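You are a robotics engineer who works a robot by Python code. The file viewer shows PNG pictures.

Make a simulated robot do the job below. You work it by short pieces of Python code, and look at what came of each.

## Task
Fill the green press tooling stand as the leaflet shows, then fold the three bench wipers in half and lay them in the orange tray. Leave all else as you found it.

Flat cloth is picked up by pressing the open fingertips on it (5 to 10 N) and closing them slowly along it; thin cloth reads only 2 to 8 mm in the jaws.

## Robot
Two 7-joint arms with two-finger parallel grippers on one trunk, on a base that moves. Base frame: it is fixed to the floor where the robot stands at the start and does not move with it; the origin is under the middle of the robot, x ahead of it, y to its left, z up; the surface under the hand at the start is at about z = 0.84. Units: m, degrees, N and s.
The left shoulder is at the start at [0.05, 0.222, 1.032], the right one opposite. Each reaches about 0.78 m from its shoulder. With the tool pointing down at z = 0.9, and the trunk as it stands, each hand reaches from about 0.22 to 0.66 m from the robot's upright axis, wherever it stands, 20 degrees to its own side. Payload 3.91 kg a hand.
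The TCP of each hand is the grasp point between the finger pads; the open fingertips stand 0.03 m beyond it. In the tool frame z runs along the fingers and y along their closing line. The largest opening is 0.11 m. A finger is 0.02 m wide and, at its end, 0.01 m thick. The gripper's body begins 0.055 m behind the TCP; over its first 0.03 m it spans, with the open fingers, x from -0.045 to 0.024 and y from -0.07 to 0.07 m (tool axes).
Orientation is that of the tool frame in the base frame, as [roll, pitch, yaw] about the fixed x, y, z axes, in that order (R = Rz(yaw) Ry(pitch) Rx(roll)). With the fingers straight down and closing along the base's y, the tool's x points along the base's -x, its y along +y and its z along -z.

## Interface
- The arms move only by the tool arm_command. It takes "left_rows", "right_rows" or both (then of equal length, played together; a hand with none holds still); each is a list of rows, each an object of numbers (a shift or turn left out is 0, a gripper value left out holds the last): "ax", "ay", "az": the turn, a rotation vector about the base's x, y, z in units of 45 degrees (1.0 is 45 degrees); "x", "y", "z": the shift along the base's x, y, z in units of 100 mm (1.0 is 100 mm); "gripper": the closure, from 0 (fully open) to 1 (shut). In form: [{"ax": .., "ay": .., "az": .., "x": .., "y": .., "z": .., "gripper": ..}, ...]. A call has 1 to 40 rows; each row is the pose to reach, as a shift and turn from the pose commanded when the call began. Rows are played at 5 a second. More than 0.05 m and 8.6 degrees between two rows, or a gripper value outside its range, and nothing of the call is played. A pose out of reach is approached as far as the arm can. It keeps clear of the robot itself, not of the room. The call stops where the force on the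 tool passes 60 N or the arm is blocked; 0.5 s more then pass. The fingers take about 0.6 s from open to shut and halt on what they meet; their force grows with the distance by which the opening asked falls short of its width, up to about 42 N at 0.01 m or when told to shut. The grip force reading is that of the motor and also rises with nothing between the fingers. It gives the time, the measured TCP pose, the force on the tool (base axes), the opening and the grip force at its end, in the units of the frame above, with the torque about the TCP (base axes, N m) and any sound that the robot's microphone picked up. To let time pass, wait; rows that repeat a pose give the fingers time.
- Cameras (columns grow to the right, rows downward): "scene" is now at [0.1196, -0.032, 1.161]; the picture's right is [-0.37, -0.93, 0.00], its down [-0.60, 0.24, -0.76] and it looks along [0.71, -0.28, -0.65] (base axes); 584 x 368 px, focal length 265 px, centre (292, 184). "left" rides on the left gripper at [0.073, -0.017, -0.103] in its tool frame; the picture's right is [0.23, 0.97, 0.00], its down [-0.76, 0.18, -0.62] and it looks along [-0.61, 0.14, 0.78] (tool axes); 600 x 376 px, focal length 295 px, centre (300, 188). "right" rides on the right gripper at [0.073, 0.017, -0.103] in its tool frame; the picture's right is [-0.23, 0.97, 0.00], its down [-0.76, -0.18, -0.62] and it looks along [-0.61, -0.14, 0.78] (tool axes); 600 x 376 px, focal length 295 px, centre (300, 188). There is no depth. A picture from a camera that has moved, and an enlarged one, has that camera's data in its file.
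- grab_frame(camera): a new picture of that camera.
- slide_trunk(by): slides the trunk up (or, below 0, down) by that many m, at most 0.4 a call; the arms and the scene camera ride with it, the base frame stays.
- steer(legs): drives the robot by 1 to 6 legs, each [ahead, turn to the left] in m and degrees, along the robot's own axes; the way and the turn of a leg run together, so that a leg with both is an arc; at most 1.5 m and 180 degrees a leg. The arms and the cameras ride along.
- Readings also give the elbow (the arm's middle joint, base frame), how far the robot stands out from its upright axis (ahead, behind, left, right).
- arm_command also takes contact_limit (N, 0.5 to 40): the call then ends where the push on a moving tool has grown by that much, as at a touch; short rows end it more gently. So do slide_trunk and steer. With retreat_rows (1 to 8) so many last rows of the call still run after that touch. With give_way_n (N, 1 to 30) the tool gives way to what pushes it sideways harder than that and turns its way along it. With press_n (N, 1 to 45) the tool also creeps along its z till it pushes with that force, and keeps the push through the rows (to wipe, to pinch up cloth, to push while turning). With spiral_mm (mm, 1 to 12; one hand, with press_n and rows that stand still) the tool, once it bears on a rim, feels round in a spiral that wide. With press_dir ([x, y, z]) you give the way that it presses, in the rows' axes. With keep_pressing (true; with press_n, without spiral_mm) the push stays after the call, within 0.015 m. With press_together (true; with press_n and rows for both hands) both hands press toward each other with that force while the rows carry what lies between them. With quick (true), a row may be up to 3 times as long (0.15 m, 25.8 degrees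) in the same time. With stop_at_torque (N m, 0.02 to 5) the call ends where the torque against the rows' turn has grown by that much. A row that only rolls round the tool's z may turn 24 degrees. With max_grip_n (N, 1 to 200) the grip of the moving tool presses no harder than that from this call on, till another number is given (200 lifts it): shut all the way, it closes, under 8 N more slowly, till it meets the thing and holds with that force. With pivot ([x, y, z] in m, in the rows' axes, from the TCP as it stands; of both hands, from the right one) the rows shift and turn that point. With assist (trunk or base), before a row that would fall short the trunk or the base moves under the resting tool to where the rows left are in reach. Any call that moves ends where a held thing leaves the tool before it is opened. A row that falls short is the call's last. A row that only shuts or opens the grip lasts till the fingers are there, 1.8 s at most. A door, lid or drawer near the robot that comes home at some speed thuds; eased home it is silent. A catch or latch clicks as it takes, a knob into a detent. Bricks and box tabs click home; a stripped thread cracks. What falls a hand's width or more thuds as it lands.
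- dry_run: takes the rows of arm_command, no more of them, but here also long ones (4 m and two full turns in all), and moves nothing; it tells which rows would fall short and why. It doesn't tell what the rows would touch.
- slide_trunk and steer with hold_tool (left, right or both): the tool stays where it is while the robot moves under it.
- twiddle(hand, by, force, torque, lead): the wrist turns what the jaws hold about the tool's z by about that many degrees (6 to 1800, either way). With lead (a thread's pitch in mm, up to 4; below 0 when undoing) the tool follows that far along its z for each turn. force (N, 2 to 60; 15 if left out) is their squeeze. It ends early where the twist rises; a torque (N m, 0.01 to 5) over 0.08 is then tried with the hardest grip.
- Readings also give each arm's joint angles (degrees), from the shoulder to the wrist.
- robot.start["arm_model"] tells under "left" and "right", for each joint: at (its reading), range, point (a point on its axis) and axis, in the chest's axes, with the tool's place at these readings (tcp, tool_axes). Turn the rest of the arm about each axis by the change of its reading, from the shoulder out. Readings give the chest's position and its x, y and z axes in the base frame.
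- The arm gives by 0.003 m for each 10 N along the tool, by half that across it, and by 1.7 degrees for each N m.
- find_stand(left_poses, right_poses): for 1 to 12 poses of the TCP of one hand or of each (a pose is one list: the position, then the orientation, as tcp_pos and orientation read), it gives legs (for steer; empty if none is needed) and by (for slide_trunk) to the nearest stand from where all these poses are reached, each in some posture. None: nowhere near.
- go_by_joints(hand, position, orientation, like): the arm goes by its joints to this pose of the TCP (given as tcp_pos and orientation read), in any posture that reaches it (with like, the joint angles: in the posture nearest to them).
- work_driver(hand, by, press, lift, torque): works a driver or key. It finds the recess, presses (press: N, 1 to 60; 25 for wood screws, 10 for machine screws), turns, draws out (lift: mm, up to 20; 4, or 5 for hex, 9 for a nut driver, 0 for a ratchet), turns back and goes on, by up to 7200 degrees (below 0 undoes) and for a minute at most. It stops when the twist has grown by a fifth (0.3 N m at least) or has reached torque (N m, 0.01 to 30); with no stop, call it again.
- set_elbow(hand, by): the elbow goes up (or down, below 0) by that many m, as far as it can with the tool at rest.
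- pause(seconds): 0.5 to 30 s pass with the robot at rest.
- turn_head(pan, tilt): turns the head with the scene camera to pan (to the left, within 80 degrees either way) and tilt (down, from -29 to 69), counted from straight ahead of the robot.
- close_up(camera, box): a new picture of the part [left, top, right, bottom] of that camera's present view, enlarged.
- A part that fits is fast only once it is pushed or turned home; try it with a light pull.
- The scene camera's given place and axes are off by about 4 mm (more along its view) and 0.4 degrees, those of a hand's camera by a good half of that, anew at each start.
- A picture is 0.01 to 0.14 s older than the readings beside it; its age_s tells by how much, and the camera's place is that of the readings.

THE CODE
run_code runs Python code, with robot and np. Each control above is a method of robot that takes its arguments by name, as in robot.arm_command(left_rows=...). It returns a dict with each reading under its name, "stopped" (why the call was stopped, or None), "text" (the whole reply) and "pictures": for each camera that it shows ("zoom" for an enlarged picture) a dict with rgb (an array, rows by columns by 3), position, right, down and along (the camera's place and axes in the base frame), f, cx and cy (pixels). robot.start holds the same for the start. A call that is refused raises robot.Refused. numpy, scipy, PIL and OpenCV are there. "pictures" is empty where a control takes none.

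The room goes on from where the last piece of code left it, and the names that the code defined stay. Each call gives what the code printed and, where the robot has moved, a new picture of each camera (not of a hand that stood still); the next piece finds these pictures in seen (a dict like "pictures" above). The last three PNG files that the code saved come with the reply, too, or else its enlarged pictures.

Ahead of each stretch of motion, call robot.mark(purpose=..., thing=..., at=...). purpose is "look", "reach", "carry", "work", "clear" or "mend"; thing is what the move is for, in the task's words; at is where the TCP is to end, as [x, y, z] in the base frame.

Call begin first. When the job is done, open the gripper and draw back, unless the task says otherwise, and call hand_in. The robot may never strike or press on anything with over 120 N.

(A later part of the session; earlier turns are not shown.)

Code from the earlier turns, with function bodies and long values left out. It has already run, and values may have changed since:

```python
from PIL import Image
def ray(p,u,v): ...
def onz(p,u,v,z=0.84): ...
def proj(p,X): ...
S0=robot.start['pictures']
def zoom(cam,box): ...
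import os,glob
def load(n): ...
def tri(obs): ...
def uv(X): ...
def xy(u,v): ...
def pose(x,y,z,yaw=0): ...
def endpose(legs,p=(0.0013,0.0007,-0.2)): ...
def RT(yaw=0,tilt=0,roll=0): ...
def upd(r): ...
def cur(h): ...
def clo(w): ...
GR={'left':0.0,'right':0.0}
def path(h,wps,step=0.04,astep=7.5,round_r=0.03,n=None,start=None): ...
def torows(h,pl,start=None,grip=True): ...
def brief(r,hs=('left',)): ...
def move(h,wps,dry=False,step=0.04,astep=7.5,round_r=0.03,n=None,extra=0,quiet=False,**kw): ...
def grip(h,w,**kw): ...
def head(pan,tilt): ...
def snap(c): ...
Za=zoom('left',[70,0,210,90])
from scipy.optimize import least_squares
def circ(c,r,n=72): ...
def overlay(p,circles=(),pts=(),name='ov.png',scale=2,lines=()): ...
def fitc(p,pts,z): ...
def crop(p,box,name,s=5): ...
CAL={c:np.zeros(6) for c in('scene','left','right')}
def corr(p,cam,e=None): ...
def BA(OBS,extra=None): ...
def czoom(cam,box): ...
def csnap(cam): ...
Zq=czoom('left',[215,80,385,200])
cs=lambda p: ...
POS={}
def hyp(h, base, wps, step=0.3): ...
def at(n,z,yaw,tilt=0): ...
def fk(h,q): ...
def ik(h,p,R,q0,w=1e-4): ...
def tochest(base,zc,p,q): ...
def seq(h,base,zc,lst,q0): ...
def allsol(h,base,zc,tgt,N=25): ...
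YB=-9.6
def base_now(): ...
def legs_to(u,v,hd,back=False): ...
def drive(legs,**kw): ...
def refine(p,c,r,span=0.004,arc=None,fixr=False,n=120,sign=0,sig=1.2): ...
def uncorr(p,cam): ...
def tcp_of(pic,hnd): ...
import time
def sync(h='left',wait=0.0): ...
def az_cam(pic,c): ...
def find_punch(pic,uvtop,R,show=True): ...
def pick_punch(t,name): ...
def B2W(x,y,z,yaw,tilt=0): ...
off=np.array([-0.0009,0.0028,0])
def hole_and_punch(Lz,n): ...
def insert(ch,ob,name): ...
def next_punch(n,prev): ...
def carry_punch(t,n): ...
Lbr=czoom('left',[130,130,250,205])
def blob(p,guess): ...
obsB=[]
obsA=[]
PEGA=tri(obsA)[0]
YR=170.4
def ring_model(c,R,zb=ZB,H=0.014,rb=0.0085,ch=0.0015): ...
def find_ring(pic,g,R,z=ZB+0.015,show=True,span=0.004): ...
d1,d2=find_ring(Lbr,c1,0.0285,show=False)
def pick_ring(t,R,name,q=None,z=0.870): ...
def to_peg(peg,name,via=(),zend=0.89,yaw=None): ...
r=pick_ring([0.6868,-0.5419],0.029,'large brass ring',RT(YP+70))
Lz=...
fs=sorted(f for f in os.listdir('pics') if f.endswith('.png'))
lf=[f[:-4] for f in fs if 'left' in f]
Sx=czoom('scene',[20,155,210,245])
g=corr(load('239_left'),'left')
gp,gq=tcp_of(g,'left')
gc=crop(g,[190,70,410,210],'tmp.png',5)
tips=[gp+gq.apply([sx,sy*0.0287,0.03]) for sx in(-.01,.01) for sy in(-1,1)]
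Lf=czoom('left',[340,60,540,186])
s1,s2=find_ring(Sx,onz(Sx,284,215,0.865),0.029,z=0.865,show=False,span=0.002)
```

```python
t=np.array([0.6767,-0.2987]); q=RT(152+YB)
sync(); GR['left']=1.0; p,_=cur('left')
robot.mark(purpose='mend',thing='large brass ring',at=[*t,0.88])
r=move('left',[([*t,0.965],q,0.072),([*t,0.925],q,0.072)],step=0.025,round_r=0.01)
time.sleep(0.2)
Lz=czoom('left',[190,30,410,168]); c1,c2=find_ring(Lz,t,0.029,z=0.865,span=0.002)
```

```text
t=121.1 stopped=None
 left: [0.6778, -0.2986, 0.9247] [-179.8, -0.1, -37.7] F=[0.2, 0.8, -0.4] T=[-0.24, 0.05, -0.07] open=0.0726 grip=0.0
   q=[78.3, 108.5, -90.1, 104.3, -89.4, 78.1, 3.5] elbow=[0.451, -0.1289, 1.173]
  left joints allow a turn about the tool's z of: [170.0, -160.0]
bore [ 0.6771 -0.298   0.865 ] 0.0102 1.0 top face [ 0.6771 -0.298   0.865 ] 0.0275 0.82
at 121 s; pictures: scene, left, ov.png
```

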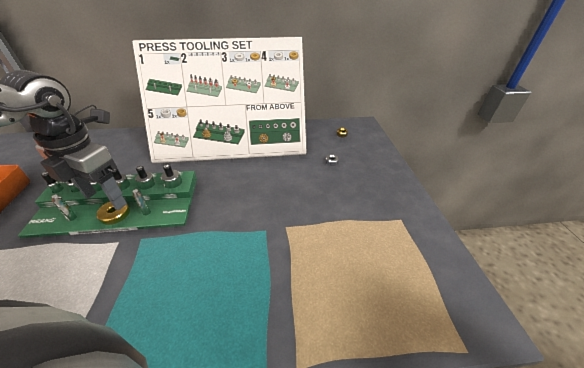

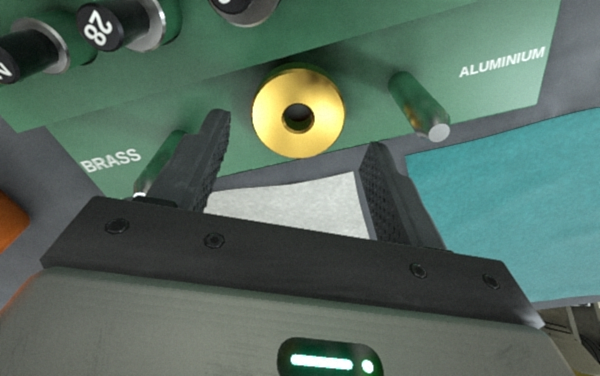

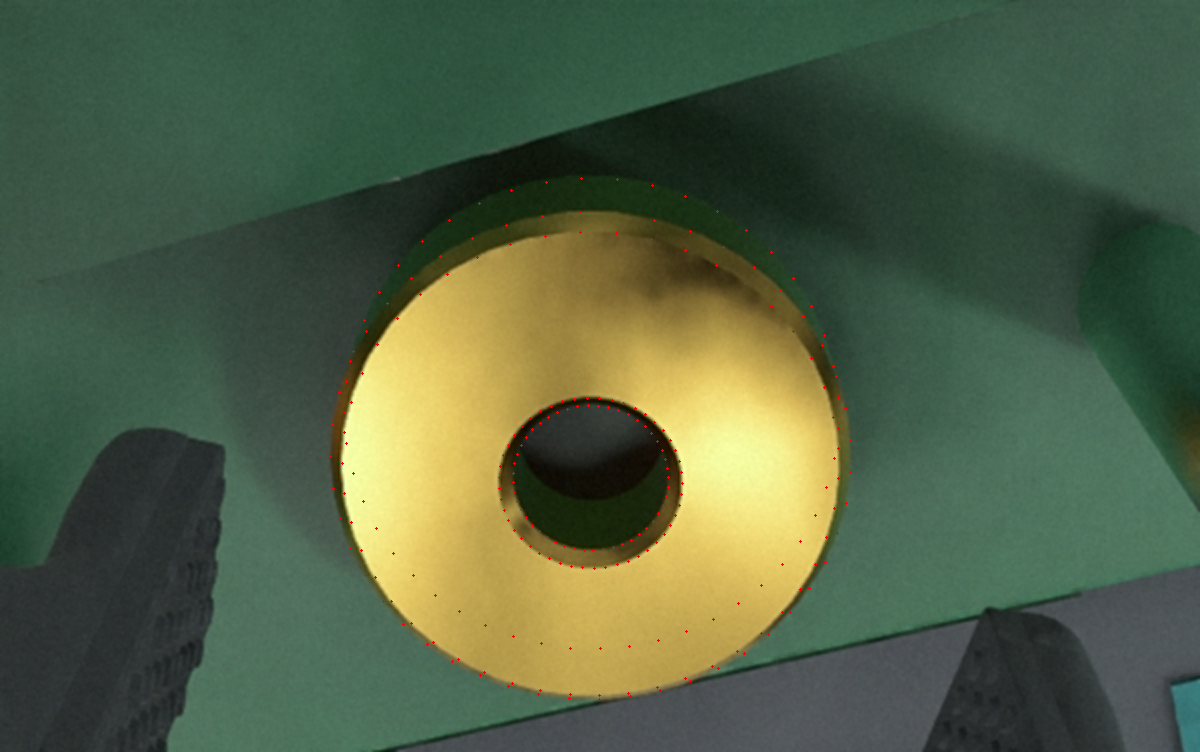

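```python
t=c1[:2]; sync()
r=move('left',[([*t,0.90],q),([*t,0.874],q)],step=0.007,round_r=0.004,contact_limit=6)
zt=r['left_tcp_pos'][2]
if 0.875<zt<0.883:
    r=upd(robot.arm_command(left_rows=[{'z':0.006},{'z':0.006,'gripper':1.0},{'z':0.006,'gripper':1.0},{'z':0.006,'gripper':1.0}])); GR['left']=1.0; brief(r)
    G0=czoom('left',[200,75,400,201]); pp,qq=tcp_of(G0,'left')
    c1,c2=find_ring(G0,pp,0.029,z=0.865,span=0.002); print((c1-pp)*1000)
```

```text
t=123.8 stopped=stopped in row 9 (left hand): the force on the tool changed by as much as was asked; the commanded pose now lies on the row's line, as far along as the tool got
 left: [0.6784, -0.2975, 0.8821] [179.9, -0.3, -37.6] F=[0.4, 0.2, 1.6] T=[0.01, 0.02, -0.02] open=0.0726 grip=0.0
   q=[74.9, 106.3, -95.6, 102.0, -89.9, 69.2, 3.3] elbow=[0.461, -0.1349, 1.173]
  left joints allow a turn about the tool's z of: [170.0, -160.0] | stopped in row 9 (left hand): the force on the tool changed by as much as was asked; the commanded pose now lies on the row's line, as far along as the tool got
t=124.9 stopped=None
 left: [0.6785, -0.2975, 0.8821] [179.8, 0.1, -37.6] F=[-0.1, 0.1, -0.1] T=[-0.16, 0.04, 0.04] open=0.0562 grip=42.2
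   q=[74.8, 106.1, -95.4, 101.8, -89.7, 69.6, 3.2] elbow=[0.462, -0.136, 1.173]
  left joints allow a turn about the tool's z of: [170.0, -160.0]
bore [ 0.6773 -0.2982  0.865 ] 0.0102 0.97 top face [ 0.6775 -0.2985  0.865 ] 0.0278 0.77
[  0.26647187  -0.40616962 -17.13703239]
at 125 s; pictures: scene, left, ov.png
```

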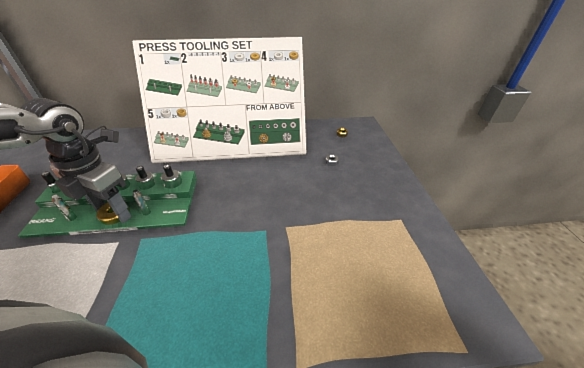

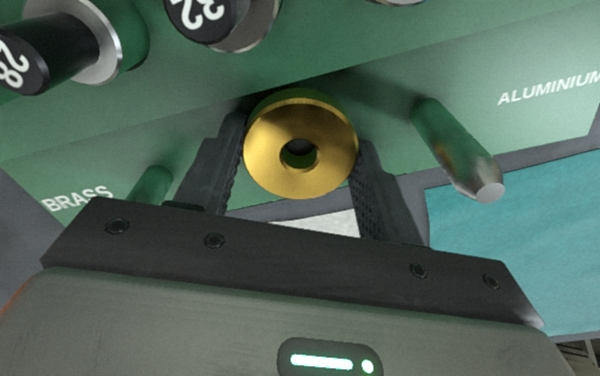

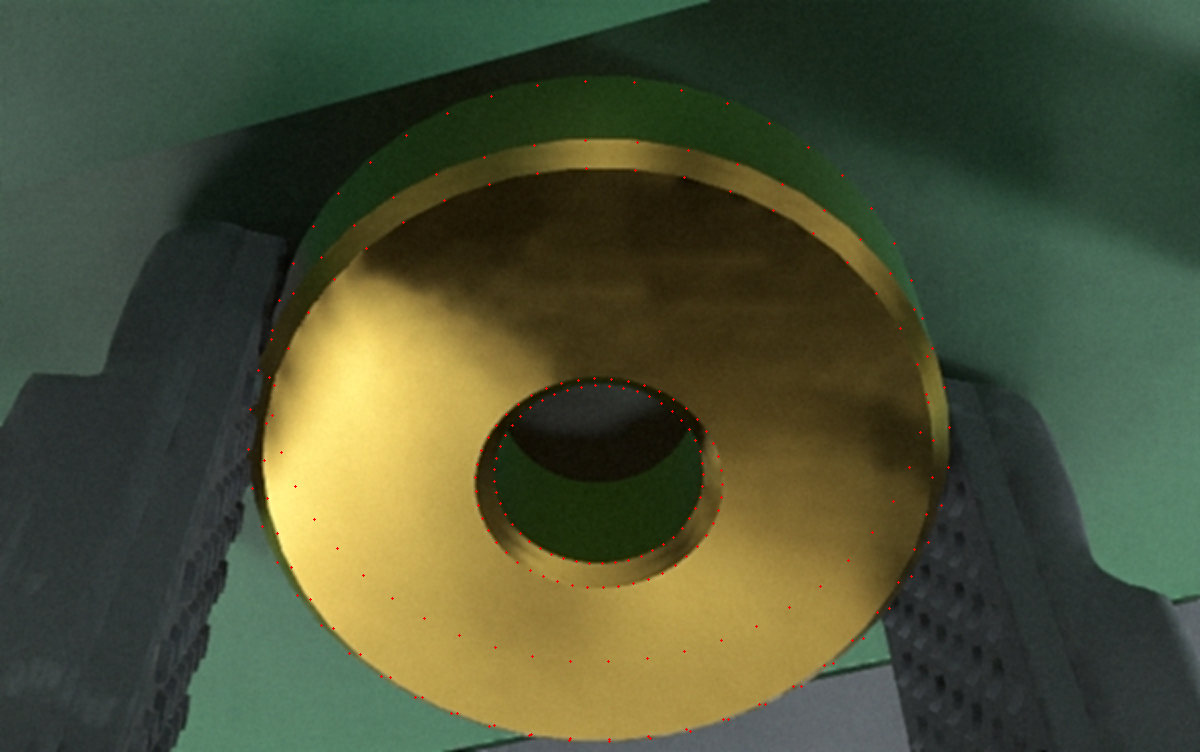

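```python
sync(); p,q=cur('left')
r=move('left',[(p+[0,0,0.012],q)],step=0.006,n=3)
def ring_in_hand(R,dz=0.0171,show=False,name='ov.png'):
    G=czoom('left',[200,75,400,201]); pp,qq=tcp_of(G,'left')
    c1,c2=find_ring(G,pp,R,z=pp[2]-dz,span=0.003,show=show); o=qq.inv().apply(c1-pp)*1000; print('in tool',o.round(2)); return G,o
G1,o=ring_in_hand(0.029)
r=upd(robot.pause(seconds=1.0)); brief(r)
G2,o=ring_in_hand(0.029,show=True)
```

```text
t=125.8 stopped=None
 left: [0.6792, -0.2973, 0.8945] [179.8, 0.0, -37.7] F=[0.0, 0.9, -4.0] T=[-0.32, 0.0, -0.1] open=0.0562 grip=42.4
   q=[75.2, 106.8, -93.4, 102.3, -89.3, 71.9, 3.0] elbow=[0.459, -0.134, 1.174]
  left joints allow a turn about the tool's z of: [170.0, -170.0]
bore [ 0.678  -0.298   0.8774] 0.0102 0.88 top face [ 0.6788 -0.2984  0.8774] 0.0287 0.71
in tool [ 0.55  0.1  17.1 ]
t=126.8 stopped=None
 left: [0.6793, -0.2971, 0.8943] [179.8, 0.1, -37.6] F=[0.0, 1.0, -4.1] T=[-0.32, 0.0, -0.1] open=0.0562 grip=41.7
   q=[75.1, 106.8, -93.4, 102.3, -89.3, 71.9, 3.0] elbow=[0.459, -0.134, 1.174]
bore [ 0.6782 -0.2978  0.8771] 0.0102 0.91 top face [ 0.679  -0.2981  0.8771] 0.0287 0.72
in tool [ 0.56  0.1  17.1 ]
at 127 s; pictures: scene, left, ov.png
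```

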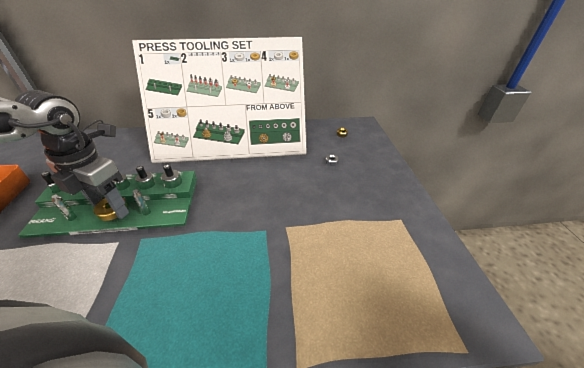

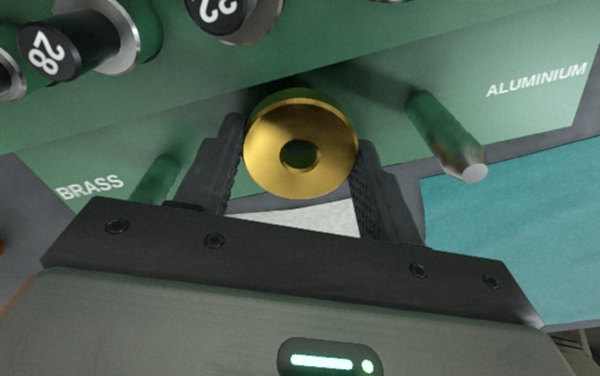

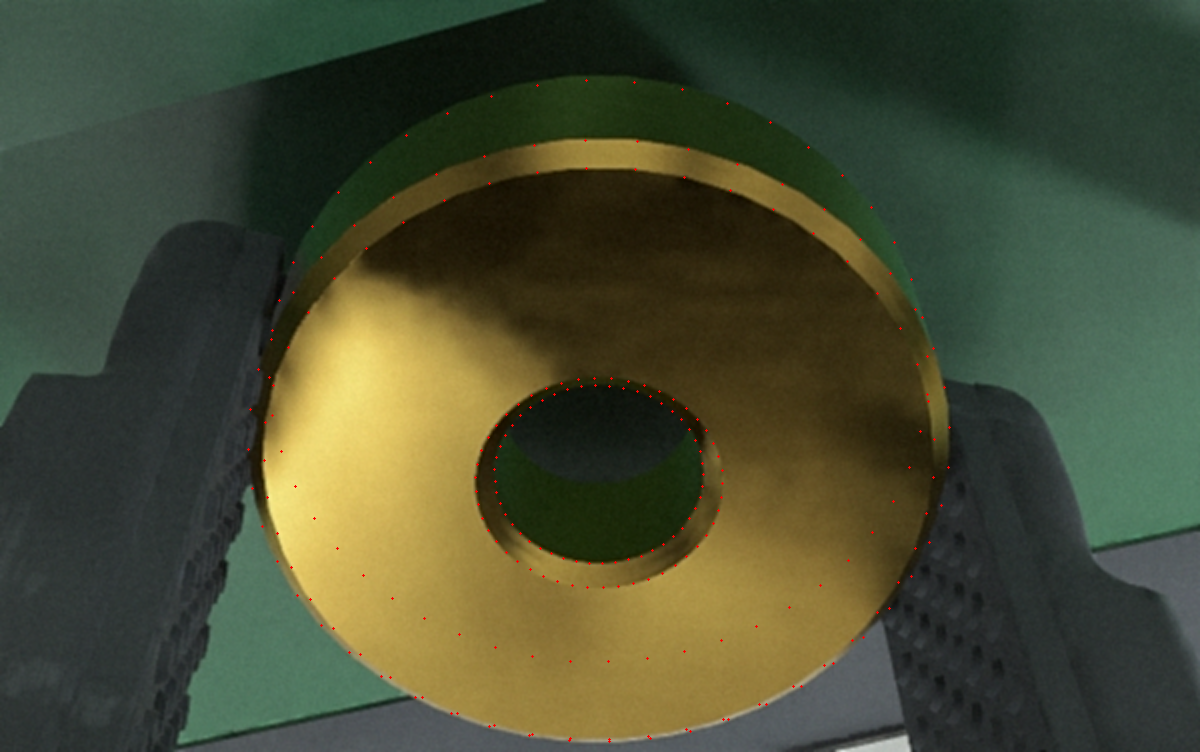

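```python
LpA3=czoom('left',[400,85,520,195])
U_=lambda p:uncorr(p,'left')
Z234=load('234_zoom')
def cen(pic,z,g,R=0.029):
    c1,c2=find_ring(pic,g,R,z=z,show=False,span=0.002); return (U_(pic),*proj(pic,c1))
gA=proj(LpA3,PEGA); print(gA)
c_,r_,f_=refine(LpA3,PEGA,0.0046,span=0.002,sign=-1); print(c_,r_,f_)
overlay(LpA3,[(c_,r_)])
OL={'pegA':[(U_(o[0]),o[1],o[2]) for o in obsA]+[(U_(Lf),*blob(Lf,(551,348))),(U_(LpA3),*proj(LpA3,c_))],
    'pegB':[(U_(o[0]),o[1],o[2]) for o in (obsB[0],obsB[2],obsB[3])],
    'br1':[(U_(Lbr),*proj(Lbr,d1)),cen(corr(Z234,'left'),0.853,[0.6868,-0.5419])],
    'br2':[cen(Lf,0.865,[0.6767,-0.2987]),cen(Lz,0.865,[0.6771,-0.298])],
    'aluL':[(S0['left'],346,155.5),(Za,285,171)]}
names=list(OL); X0=[tri(OL[n])[0] for n in names]
Zq_raw=dict(Zq); 
def resL(a):
    e=a[:6]; out=list(e/np.r_[.0025,.0025,.004,[np.radians(.25)]*3])
    XX={n:a[6+3*i:9+3*i] for i,n in enumerate(names)}
    for n in names:
        for p_,u_,v_ in OL[n]:
            pc=corr(p_,'left',e); d=ray(pc,u_,v_); w=XX[n]-pc['position']; out+=list((w-d*(w@d))/0.0004)
    out.append((XX['br2'][2]-XX['br1'][2]-0.012)/0.001); out.append((XX['aluL'][2]-XX['br1'][2])/0.0005)
    out.append((XX['br2'][2]-(0.8821-0.030+0.015))/0.001); out.append((XX['pegA'][2]-XX['pegB'][2])/0.0005)
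    # held ring lies on the closing line's middle; fingertip corners
    gp,gq=tcp_of(G2,'left'); pc=corr(U_(G2),'left',e); uvv=proj(G2,gp+gq.apply(o/1000))
    X=onz(pc,*uvv,gp[2]-0.015); out.append(gq.inv().apply(X-gp)[1]/0.0003)
    for uu,vv in ((143,118),(474,189)):
        X=onz(pc,uu,vv,gp[2]-0.03); out.append((gq.inv().apply(X-gp)[0]-0.010)/0.0007)
    return np.array(out)
s=least_squares(resL,np.r_[CAL['left'],np.ravel(X0)],x_scale=0.001)
print((CAL['left'][:3]*1000).round(1),np.degrees(CAL['left'][3:]).round(2),'->',(s.x[:3]*1000).round(1),np.degrees(s.x[3:6]).round(2))
for i,n in enumerate(names): print(n,s.x[6+3*i:9+3*i].round(4))
print(s.fun.round(1))
```

```text
[335.22440121 299.45150563]
[ 0.66489063 -0.36267533  0.91209837] 0.004540370771535184 0.9666666666666667
bore [ 0.6868 -0.5419  0.853 ] 0.0102 1.0 top face [ 0.6868 -0.5419  0.853 ] 0.0275 0.84
bore [ 0.6767 -0.2987  0.865 ] 0.0101 1.0 top face [ 0.6767 -0.2987  0.865 ] 0.0275 0.97
bore [ 0.6771 -0.298   0.865 ] 0.0102 1.0 top face [ 0.6771 -0.298   0.865 ] 0.0275 0.82
[ 0.3 -0.3 -5. ] [0.01 0.01 0.07] -> [ 0.3  0.6 -7.6] [0.09 0.04 0.15]
pegA [ 0.6664 -0.3627  0.9156]
pegB [ 0.6914 -0.2147  0.9156]
br1 [ 0.6877 -0.5424  0.8549]
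br2 [ 0.6779 -0.2988  0.8673]
aluL [0.4742 0.0571 0.8547]
[ 0.1  0.2 -1.9  0.3  0.2  0.6 -0.2 -0.5  0.1  0.2  0.1 -0.   0.4 -0.2
 -0.1 -0.3  0.5  0.1 -0.2  0.2  0.2  0.1 -0.1 -0.1  0.1 -0.1 -0.1 -0.3
  0.  -0.1  0.3 -0.  -0.1  0.2  0.4 -0.3 -0.2 -0.4  0.   0.7  0.2  0.5
 -0.7 -0.2 -0.1  0.4 -0.5  0.2 -0.1  0.   0.7  0.3]
at 127 s; pictures: ov.png
```

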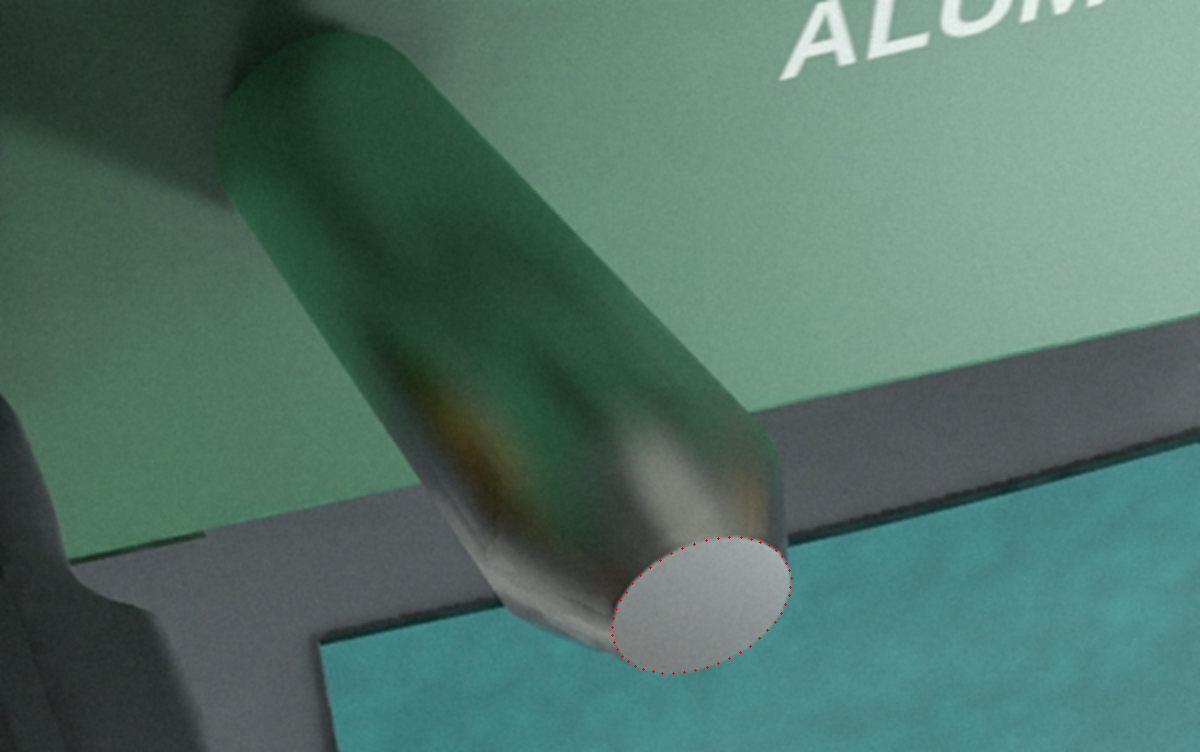

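```python
CAL['left']=s.x[:6].copy(); PEGA=s.x[6:9].copy(); PEGB=s.x[9:12].copy(); POS['aluL']=s.x[18:21].copy(); ZB=0.840
G,o=ring_in_hand(0.029,dz=0.015)
sync(); p,q=cur('left')
t=(PEGB-RT(YR).apply([o[0]/1000,o[1]/1000,0]))[:2]
robot.mark(purpose='carry',thing='large brass ring',at=[*t,0.882])
r=move('left',[([p[0],p[1],0.966],q),([*t,0.966],RT(YR)),([*t,0.956],RT(YR))],step=0.018,round_r=0.012)
time.sleep(0.2)
G,o=ring_in_hand(0.029,dz=0.015); pp,qq=tcp_of(G,'left'); print('ring-peg',((pp+qq.apply(o/1000)-PEGB)*1000).round(1))
Gw=czoom('left',[200,50,400,176])
overlay(Gw,[([*PEGB[:2],0.852],0.0075),(PEGB,0.0046),(pp+qq.apply(o/1000),0.0102)])
```

```text
bore [ 0.6789 -0.2982  0.8792] 0.0103 0.9 top face [ 0.6797 -0.2986  0.8792] 0.0288 0.72
in tool [ 1.36  0.02 15.  ]
t=128.0 stopped=stopped in row 5 (left hand): the held thing left the tool; the commanded pose is now the measured one
 left: [0.6789, -0.2958, 0.9576] [179.9, -0.2, -37.1] F=[0.2, -0.3, 0.2] T=[-0.18, -0.08, -0.13] open=0.0 grip=32.3
   q=[76.8, 109.7, -83.1, 104.2, -86.9, 83.3, 2.8] elbow=[0.447, -0.126, 1.179]
  left joints allow a turn about the tool's z of: [170.0, -170.0] | stopped in row 5 (left hand): the held thing left the tool; the commanded pose is now the measured one
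bore [ 0.6803 -0.2946  0.9426] 0.0102 0.84 top face [ 0.6801 -0.2943  0.9426] 0.0275 0.41
in tool [ 1.48 -2.97 15.  ]
ring-peg [-11.1 -79.9  26.9]
at 128 s; pictures: scene, left, ov.png
```

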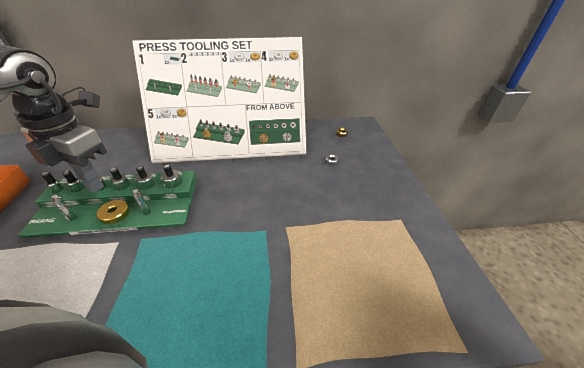

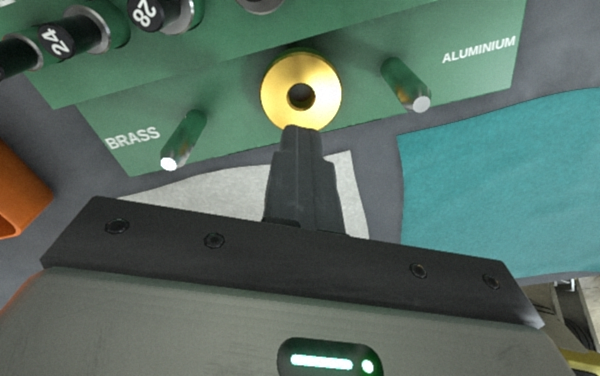

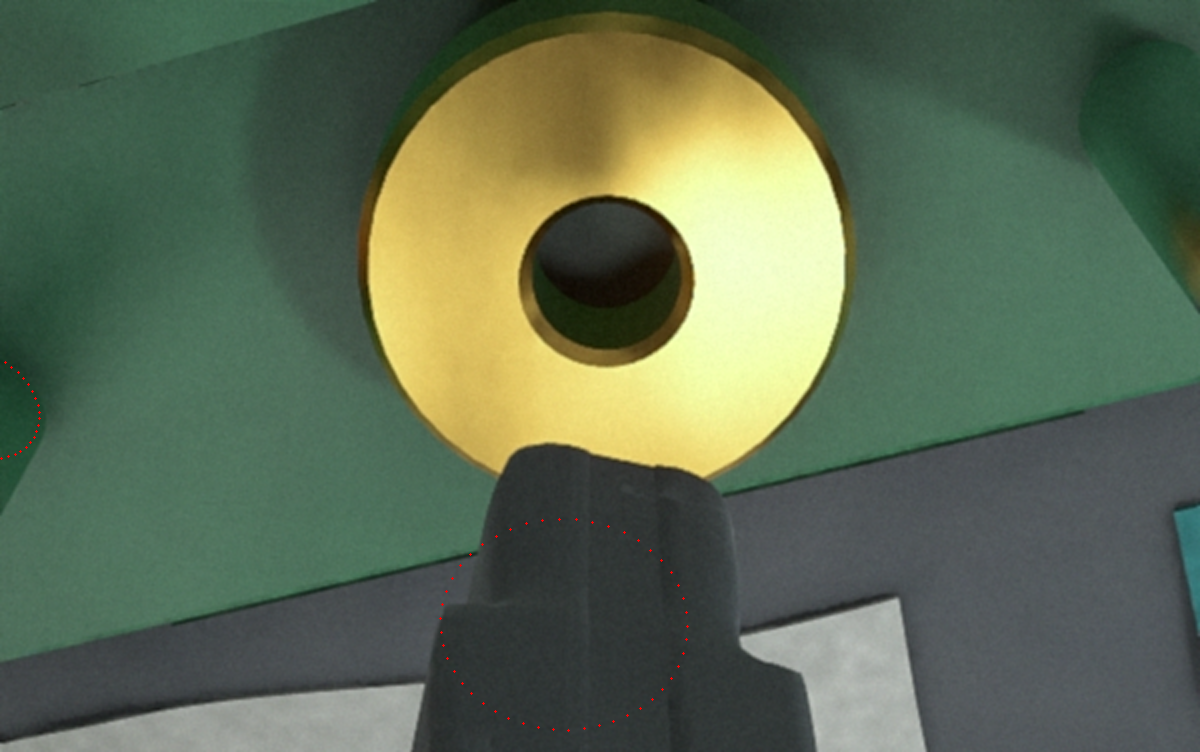

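```python
print(r['text'][-400:])
c1,c2=find_ring(Gw,onz(Gw,303,140,0.867),0.029,z=0.867,show=False,span=0.002); print(uv(c1))
t=c1[:2]; q=RT(152+YB)
assert abs(uv(c1)[0]-0.717)<0.004 and abs(uv(c1)[1]+0.18)<0.006
sync(); GR['left']=1.0
robot.mark(purpose='mend',thing='large brass ring',at=[*t,0.883])
r=move('left',[([*t,0.945],q,0.072),([*t,0.92],q,0.072)],step=0.012,round_r=0.005)
time.sleep(0.2)
Lz=czoom('left',[190,30,410,168]); c1,c2=find_ring(Lz,t,0.029,z=0.867,span=0.002,show=False)
t=c1[:2]; sync()
r=move('left',[([*t,0.8828],q)],step=0.014)
r=grip('left',0.0,max_grip_n=22)
G,o=ring_in_hand(0.029,dz=0.0158,show=True)
```

```text
[170.0, -170.0]
trunk travel left (down, up): [-0.4, 0.082]
robot x, y, heading: [0.1038, -0.5045, -45.4]
stands out: [0.4, 0.29, 0.62, 0.56]
chest position: [0.104, -0.5042, 1.158]
chest axes: [[0.7017, -0.7125, 0.0002], [0.7125, 0.7017, 0.0001], [-0.0002, 0.0, 1.0]]
head pan, tilt: [30.0, 41.9]
stopped in row 5 (left hand): the held thing left the tool; the commanded pose is now the measured one
bore [ 0.6784 -0.2982  0.867 ] 0.0102 1.0 top face [ 0.6784 -0.2982  0.867 ] 0.0277 0.92
[ 0.719 -0.181]
t=129.4 stopped=None
 left: [0.6803, -0.2974, 0.9198] [179.9, -0.2, -37.6] F=[0.2, 0.4, 0.5] T=[-0.4, -0.04, 0.02] open=0.0718 grip=0.1
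   q=[74.1, 108.1, -88.1, 103.2, -88.1, 75.8, 2.7] elbow=[0.454, -0.131, 1.179]
  left joints allow a turn about the tool's z of: [170.0, -170.0]
bore [ 0.6785 -0.2984  0.867 ] 0.0102 1.0 top face [ 0.6785 -0.2984  0.867 ] 0.0277 0.79
t=130.5 stopped=None
 left: [0.6795, -0.2986, 0.8829] [-179.7, 0.1, -37.6] F=[-0.1, -0.2, 0.5] T=[-0.04, -0.16, -0.08] open=0.0718 grip=0.1
   q=[71.3, 105.8, -92.6, 101.9, -89.5, 68.9, 3.8] elbow=[0.464, -0.137, 1.177]
  left joints allow a turn about the tool's z of: [170.0, -160.0]
t=131.7 stopped=None
 left: [0.6796, -0.2986, 0.8828] [-179.7, 0.1, -37.6] F=[0.3, 0.6, 0.5] T=[-0.07, -0.17, -0.12] open=0.0559 grip=20.9
   q=[71.2, 105.8, -92.6, 101.9, -89.6, 68.8, 3.8] elbow=[0.464, -0.137, 1.177]
  left joints allow a turn about the tool's z of: [170.0, -160.0]
bore [ 0.6783 -0.2988  0.867 ] 0.0103 0.99 top face [ 0.6785 -0.299   0.867 ] 0.0279 0.75
in tool [ 0.12 -0.02 15.8 ]
at 132 s; pictures: scene, left, ov.png
```

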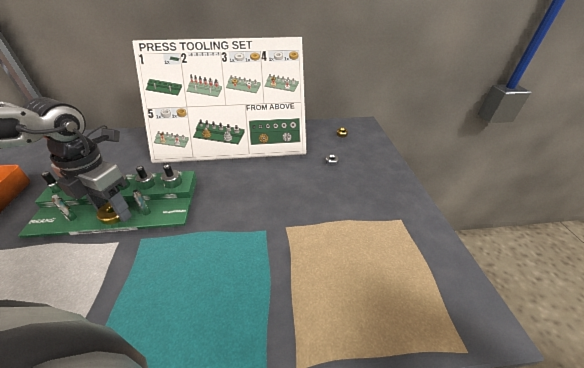

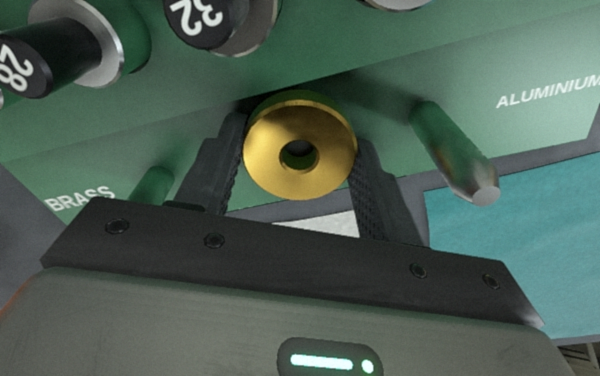

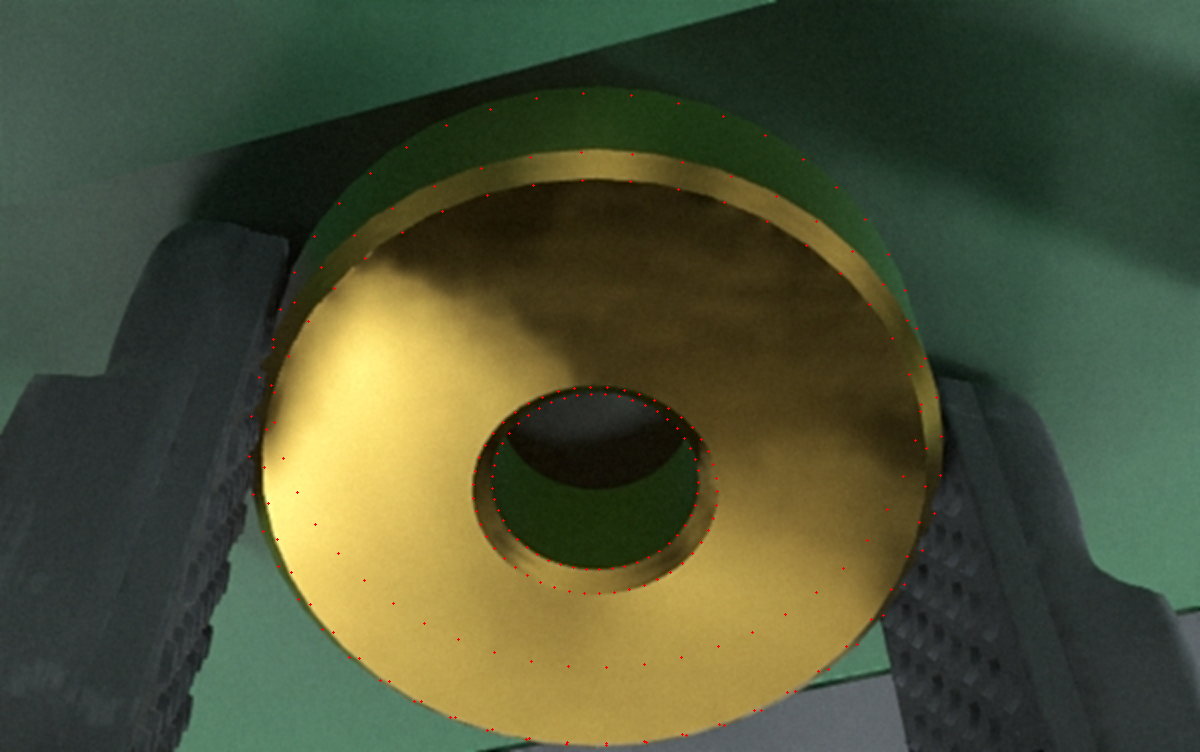

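```python
sync(); p,q=cur('left')
robot.mark(purpose='carry',thing='large brass ring',at=[*PEGB[:2],0.883])
r=move('left',[([p[0],p[1],0.958],q)],step=0.012)
if r['left_opening']>0.05: G,o=ring_in_hand(0.029,dz=0.0158,show=True)
```

```text
t=133.6 stopped=None
 left: [0.6798, -0.2986, 0.9581] [-179.7, 0.1, -37.6] F=[0.0, -0.2, -3.3] T=[-0.01, 0.1, -0.19] open=0.0559 grip=21.0
   q=[76.6, 109.1, -82.7, 104.3, -87.4, 83.8, 3.2] elbow=[0.449, -0.128, 1.179]
  left joints allow a turn about the tool's z of: [170.0, -170.0]
bore [ 0.6787 -0.2987  0.9424] 0.0103 0.95 top face [ 0.6794 -0.2994  0.9424] 0.0274 0.53
in tool [ 0.17 -0.03 15.8 ]
at 134 s; pictures: scene, left, ov.png
```

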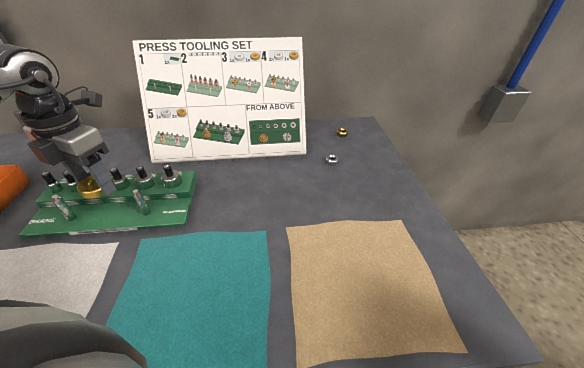

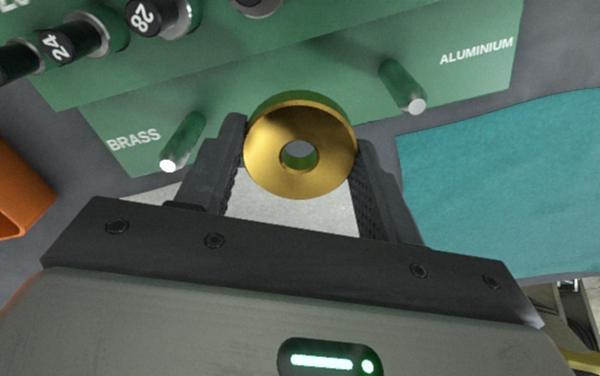

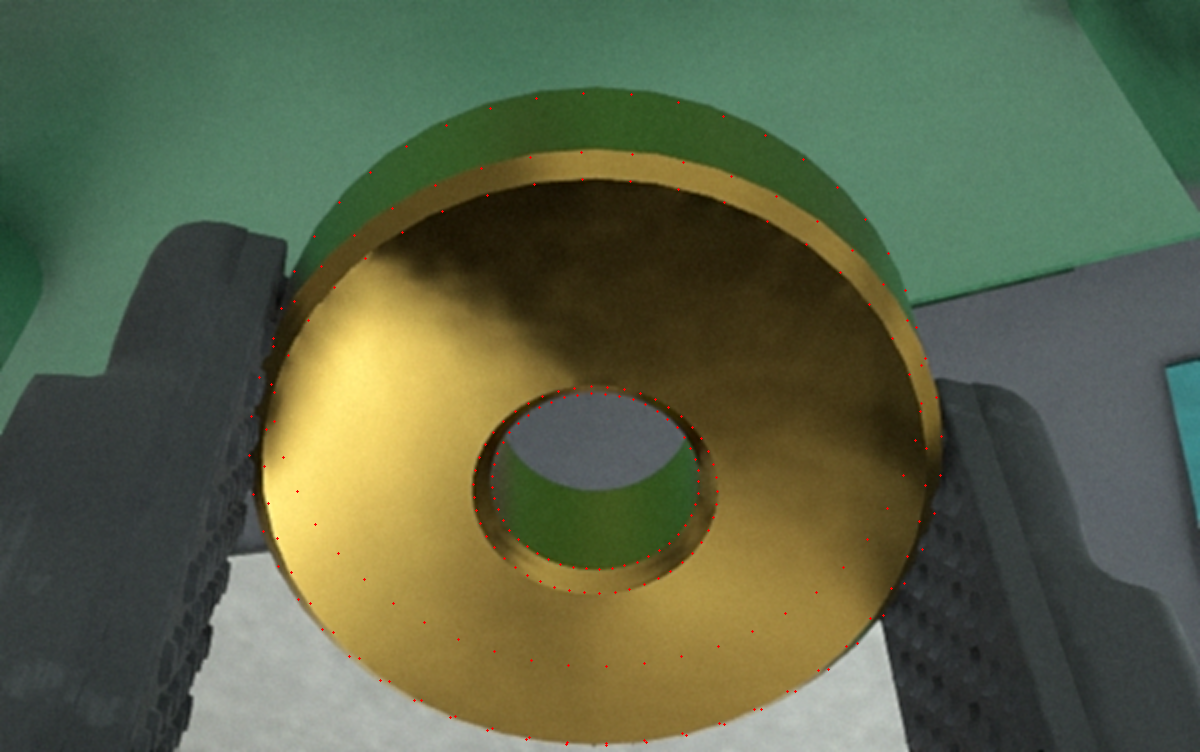

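```python
sync()
t=(PEGB-RT(YR).apply([o[0]/1000,o[1]/1000,0]))[:2]
r=move('left',[([*t,0.958],RT(YR))],step=0.016,astep=6)
def thread(peg,R,zrest,dz=0.0158,yaw=None):
    time.sleep(0.2)
    G,o=ring_in_hand(R,dz=dz); pp,qq=tcp_of(G,'left'); e=(pp+qq.apply(o/1000)-peg); print('ring-peg',(e*1000).round(1))
    if np.abs(e[:2]).max()>0.004 or np.abs(o[:2]).max()>4: return None
    sync(); p,q=cur('left'); t=p[:2]-e[:2]; q=RT(YR if yaw is None else yaw)
    r=move('left',[([*t,0.949],q),([*t,zrest-0.005],q)],step=0.008,round_r=0.003,contact_limit=8)
    return r
if r['left_opening']>0.05:
    r=thread(PEGB,0.029,0.883)
```

```text
t=135.4 stopped=None
 left: [0.6924, -0.2145, 0.9574] [179.7, 0.2, -9.8] F=[0.2, 0.0, -3.3] T=[-0.08, 0.08, -0.09] open=0.0559 grip=20.9
   q=[76.9, 114.7, -85.4, 93.5, -84.7, 82.5, 14.3] elbow=[0.424, -0.115, 1.184]
  left joints allow a turn about the tool's z of: [180.0, -160.0]
bore [ 0.691  -0.215   0.9416] 0.0103 0.98 top face [ 0.6929 -0.2153  0.9416] 0.028 0.48
in tool [ 0.17 -0.1  15.8 ]
ring-peg [-0.4 -0.4 25.9]
t=139.4 stopped=stopped in row 11 (left hand): the force on the tool changed by as much as was asked; the commanded pose now lies on the row's line, as far along as the tool got
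 left: [0.6929, -0.2142, 0.8828] [-179.8, -0.3, -9.4] F=[-0.1, 0.1, -1.3] T=[-0.23, -0.05, -0.05] open=0.0559 grip=20.5
   q=[73.7, 111.2, -97.1, 91.5, -84.7, 67.3, 15.1] elbow=[0.44, -0.123, 1.181]
  left joints allow a turn about the tool's z of: [180.0, -150.0] | stopped in row 11 (left hand): the force on the tool changed by as much as was asked; the commanded pose now lies on the row's line, as far along as the tool got
at 139 s; pictures: scene, left, 282_zoom.png
```

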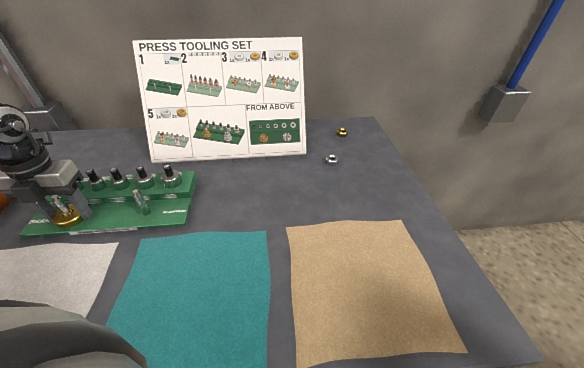

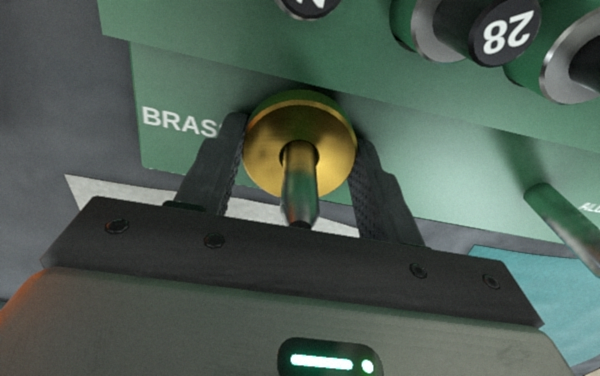

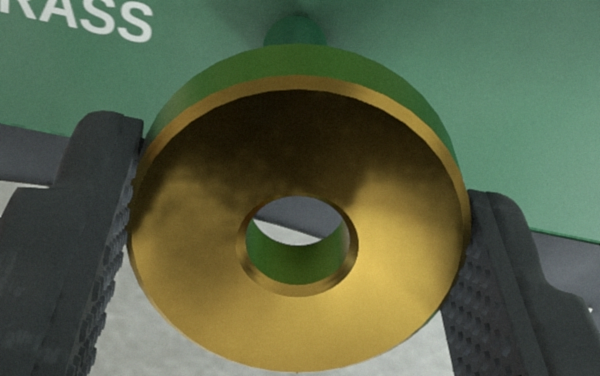

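```python
sync(); p,q=cur('left'); t=POS['aluL'][:2]
for yw in (YR,YR+30):
    w=[([p[0],p[1],0.965],q,0.072),([*t,0.965],RT(yw),0.078),([*t,0.925],RT(yw),0.078),([*t,0.87],RT(yw),0.078),([*t,0.965],RT(yw),0.078),([*PEGA[:2],0.965],RT(YR),0.078)]
    rr=move('left',w,dry=True)
```

```text
29 rows: every row is in reach
29 rows: every row is in reach
at 139 s; pictures: scene
```

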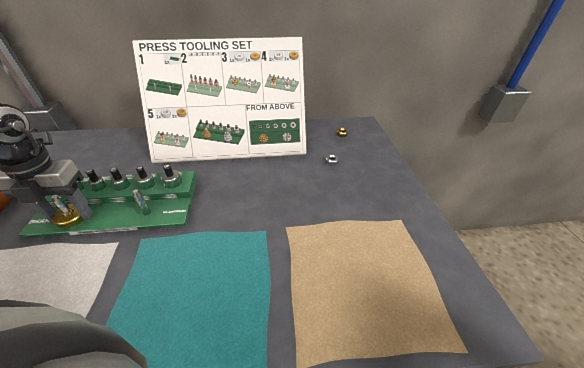

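```python
robot.mark(purpose='clear',thing='large brass ring',at=[p[0],p[1],0.965])
grip('left',0.072); sync(); p,q=cur('left')
robot.mark(purpose='reach',thing='large aluminium ring',at=[*t,0.871])
r=move('left',[([p[0],p[1],0.972],q,0.072),([*t,0.965],RT(YR+10),0.078),([*t,0.925],RT(YR+10),0.078)],round_r=0.018)
time.sleep(0.2)
Lz=czoom('left',[190,30,410,168]); c1,c2=find_ring(Lz,t,0.029,z=0.855,span=0.003); print(c1[:2]-t)
```

```text
t=140.1 stopped=None
 left: [0.6931, -0.2142, 0.8828] [-179.8, -0.4, -9.4] F=[0.3, -0.2, 1.2] T=[-0.14, 0.01, -0.08] open=0.0718 grip=0.0
   q=[73.7, 111.1, -97.1, 91.5, -84.6, 67.3, 15.0] elbow=[0.44, -0.123, 1.181]
  left joints allow a turn about the tool's z of: [180.0, -150.0]
t=143.2 stopped=None
 left: [0.4756, 0.0577, 0.9243] [179.8, 0.1, 0.0] F=[-0.3, 0.2, 0.8] T=[-0.09, -0.01, -0.01] open=0.0779 grip=0.0
   q=[56.3, 142.1, -118.3, 78.6, -45.1, 53.7, -40.8] elbow=[0.303, -0.109, 1.274]
  left joints allow a turn about the tool's z of: [140.0, -270.0]
bore [0.473  0.0569 0.855 ] 0.0102 1.0 top face [0.4733 0.0568 0.855 ] 0.0279 0.82
[-0.00117108 -0.00020794]
at 143 s; pictures: scene, left, ov.png
```

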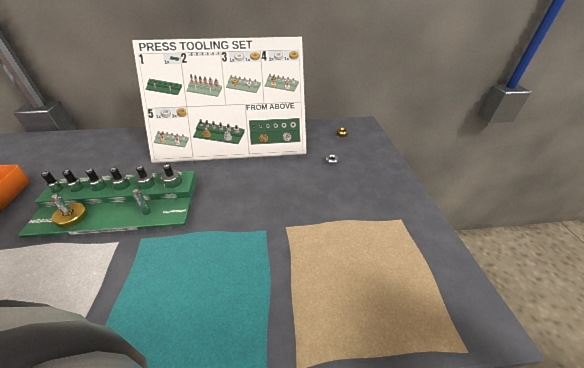

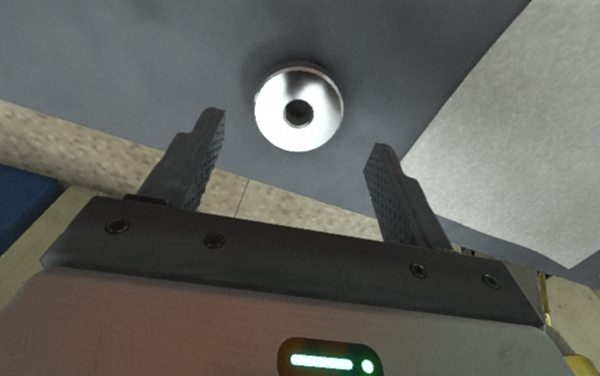

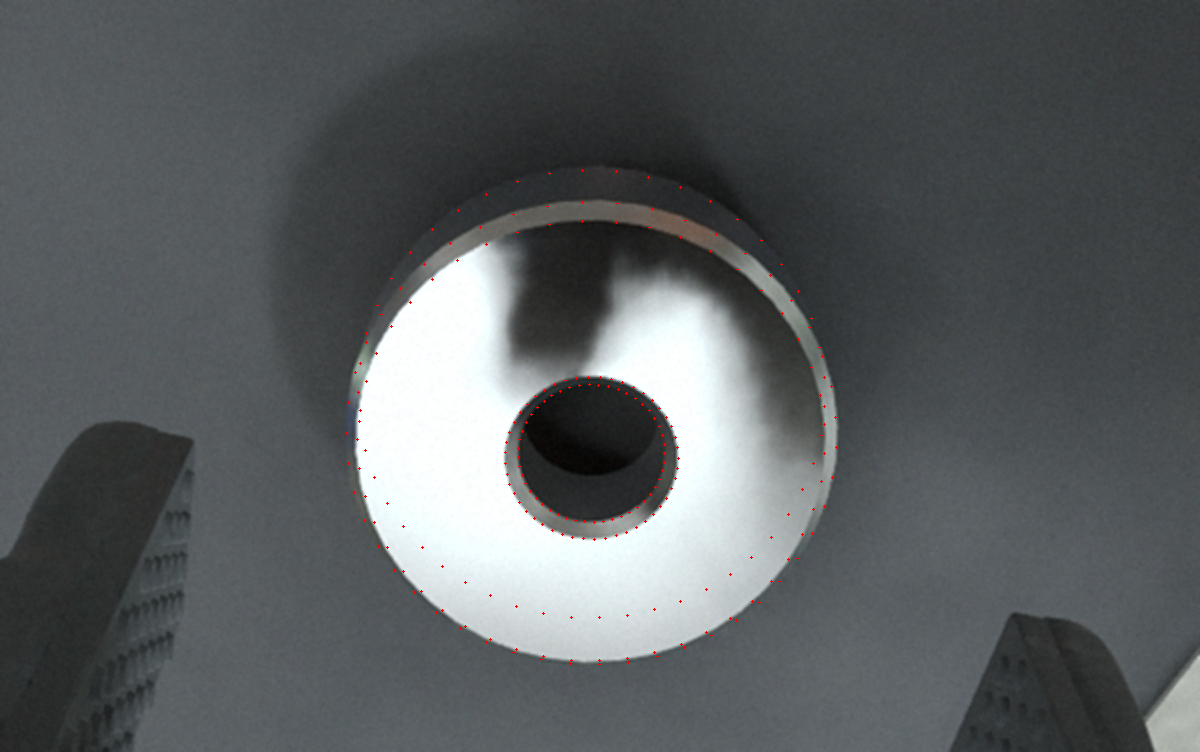

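```python
r=pick_ring(c1[:2],0.029,'large aluminium ring',RT(YR+10),z=0.8712)
G,o=ring_in_hand(0.029,dz=0.0162)
if r['left_opening']>0.05 and abs(o[0])<2.5:
    sync(); p,q=cur('left'); t=(PEGA-RT(YR).apply([o[0]/1000,o[1]/1000,0]))[:2]
    robot.mark(purpose='carry',thing='large aluminium ring',at=[*t,0.883])
    r=move('left',[([p[0],p[1],0.90],q),([*xy(0.63,-0.16),0.96],RT(YR+3)),([*t,0.96],RT(YR))],step=0.028,round_r=0.02)
    if r['left_opening']>0.05: r=thread(PEGA,0.029,0.883,dz=0.0162)
```

```text
t=145.6 stopped=None
 left: [0.4743, 0.0577, 0.8718] [179.9, 0.1, 0.5] F=[0.1, 0.6, 0.6] T=[-0.26, -0.08, -0.04] open=0.0574 grip=20.2
   q=[62.6, 137.8, -125.9, 76.2, -46.3, 48.3, -40.2] elbow=[0.314, -0.099, 1.243]
  left joints allow a turn about the tool's z of: [140.0, -270.0]
bore [0.4742 0.0563 0.8556] 0.0093 0.78 top face [0.4746 0.0572 0.8556] 0.0285 0.74
in tool [ 1.39  0.64 16.2 ]
t=149.8 stopped=None
 left: [0.6666, -0.3612, 0.9593] [179.8, -0.3, -9.2] F=[0.1, 0.3, -1.2] T=[-0.15, -0.02, -0.03] open=0.0574 grip=20.6
   q=[-6.1, 132.0, -35.9, 110.0, -50.1, 44.0, 26.8] elbow=[0.486, -0.249, 1.346]
  left joints allow a turn about the tool's z of: [210.0, -170.0]
bore [ 0.6658 -0.362   0.943 ] 0.0102 0.9 top face [ 0.667  -0.3618  0.943 ] 0.0285 0.8
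in tool [ 6.10e-01 -1.00e-02  1.62e+01]
ring-peg [-0.6  0.7 27.4]
t=153.8 stopped=stopped in row 12 (left hand): the force on the tool changed by as much as was asked; the commanded pose now lies on the row's line, as far along as the tool got
 left: [0.6675, -0.362, 0.8837] [-179.8, 0.0, -9.7] F=[-0.8, 0.5, 1.6] T=[-0.24, -0.08, 0.04] open=0.0574 grip=20.6
   q=[-20.7, 125.1, -30.8, 107.1, -57.4, 34.7, 31.9] elbow=[0.527, -0.261, 1.305]
  left joints allow a turn about the tool's z of: [210.0, -190.0] | stopped in row 12 (left hand): the force on the tool changed by as much as was asked; the commanded pose now lies on the row's line, as far along as the tool got
at 154 s; pictures: scene, left, 298_zoom.png, 301_zoom.png
```

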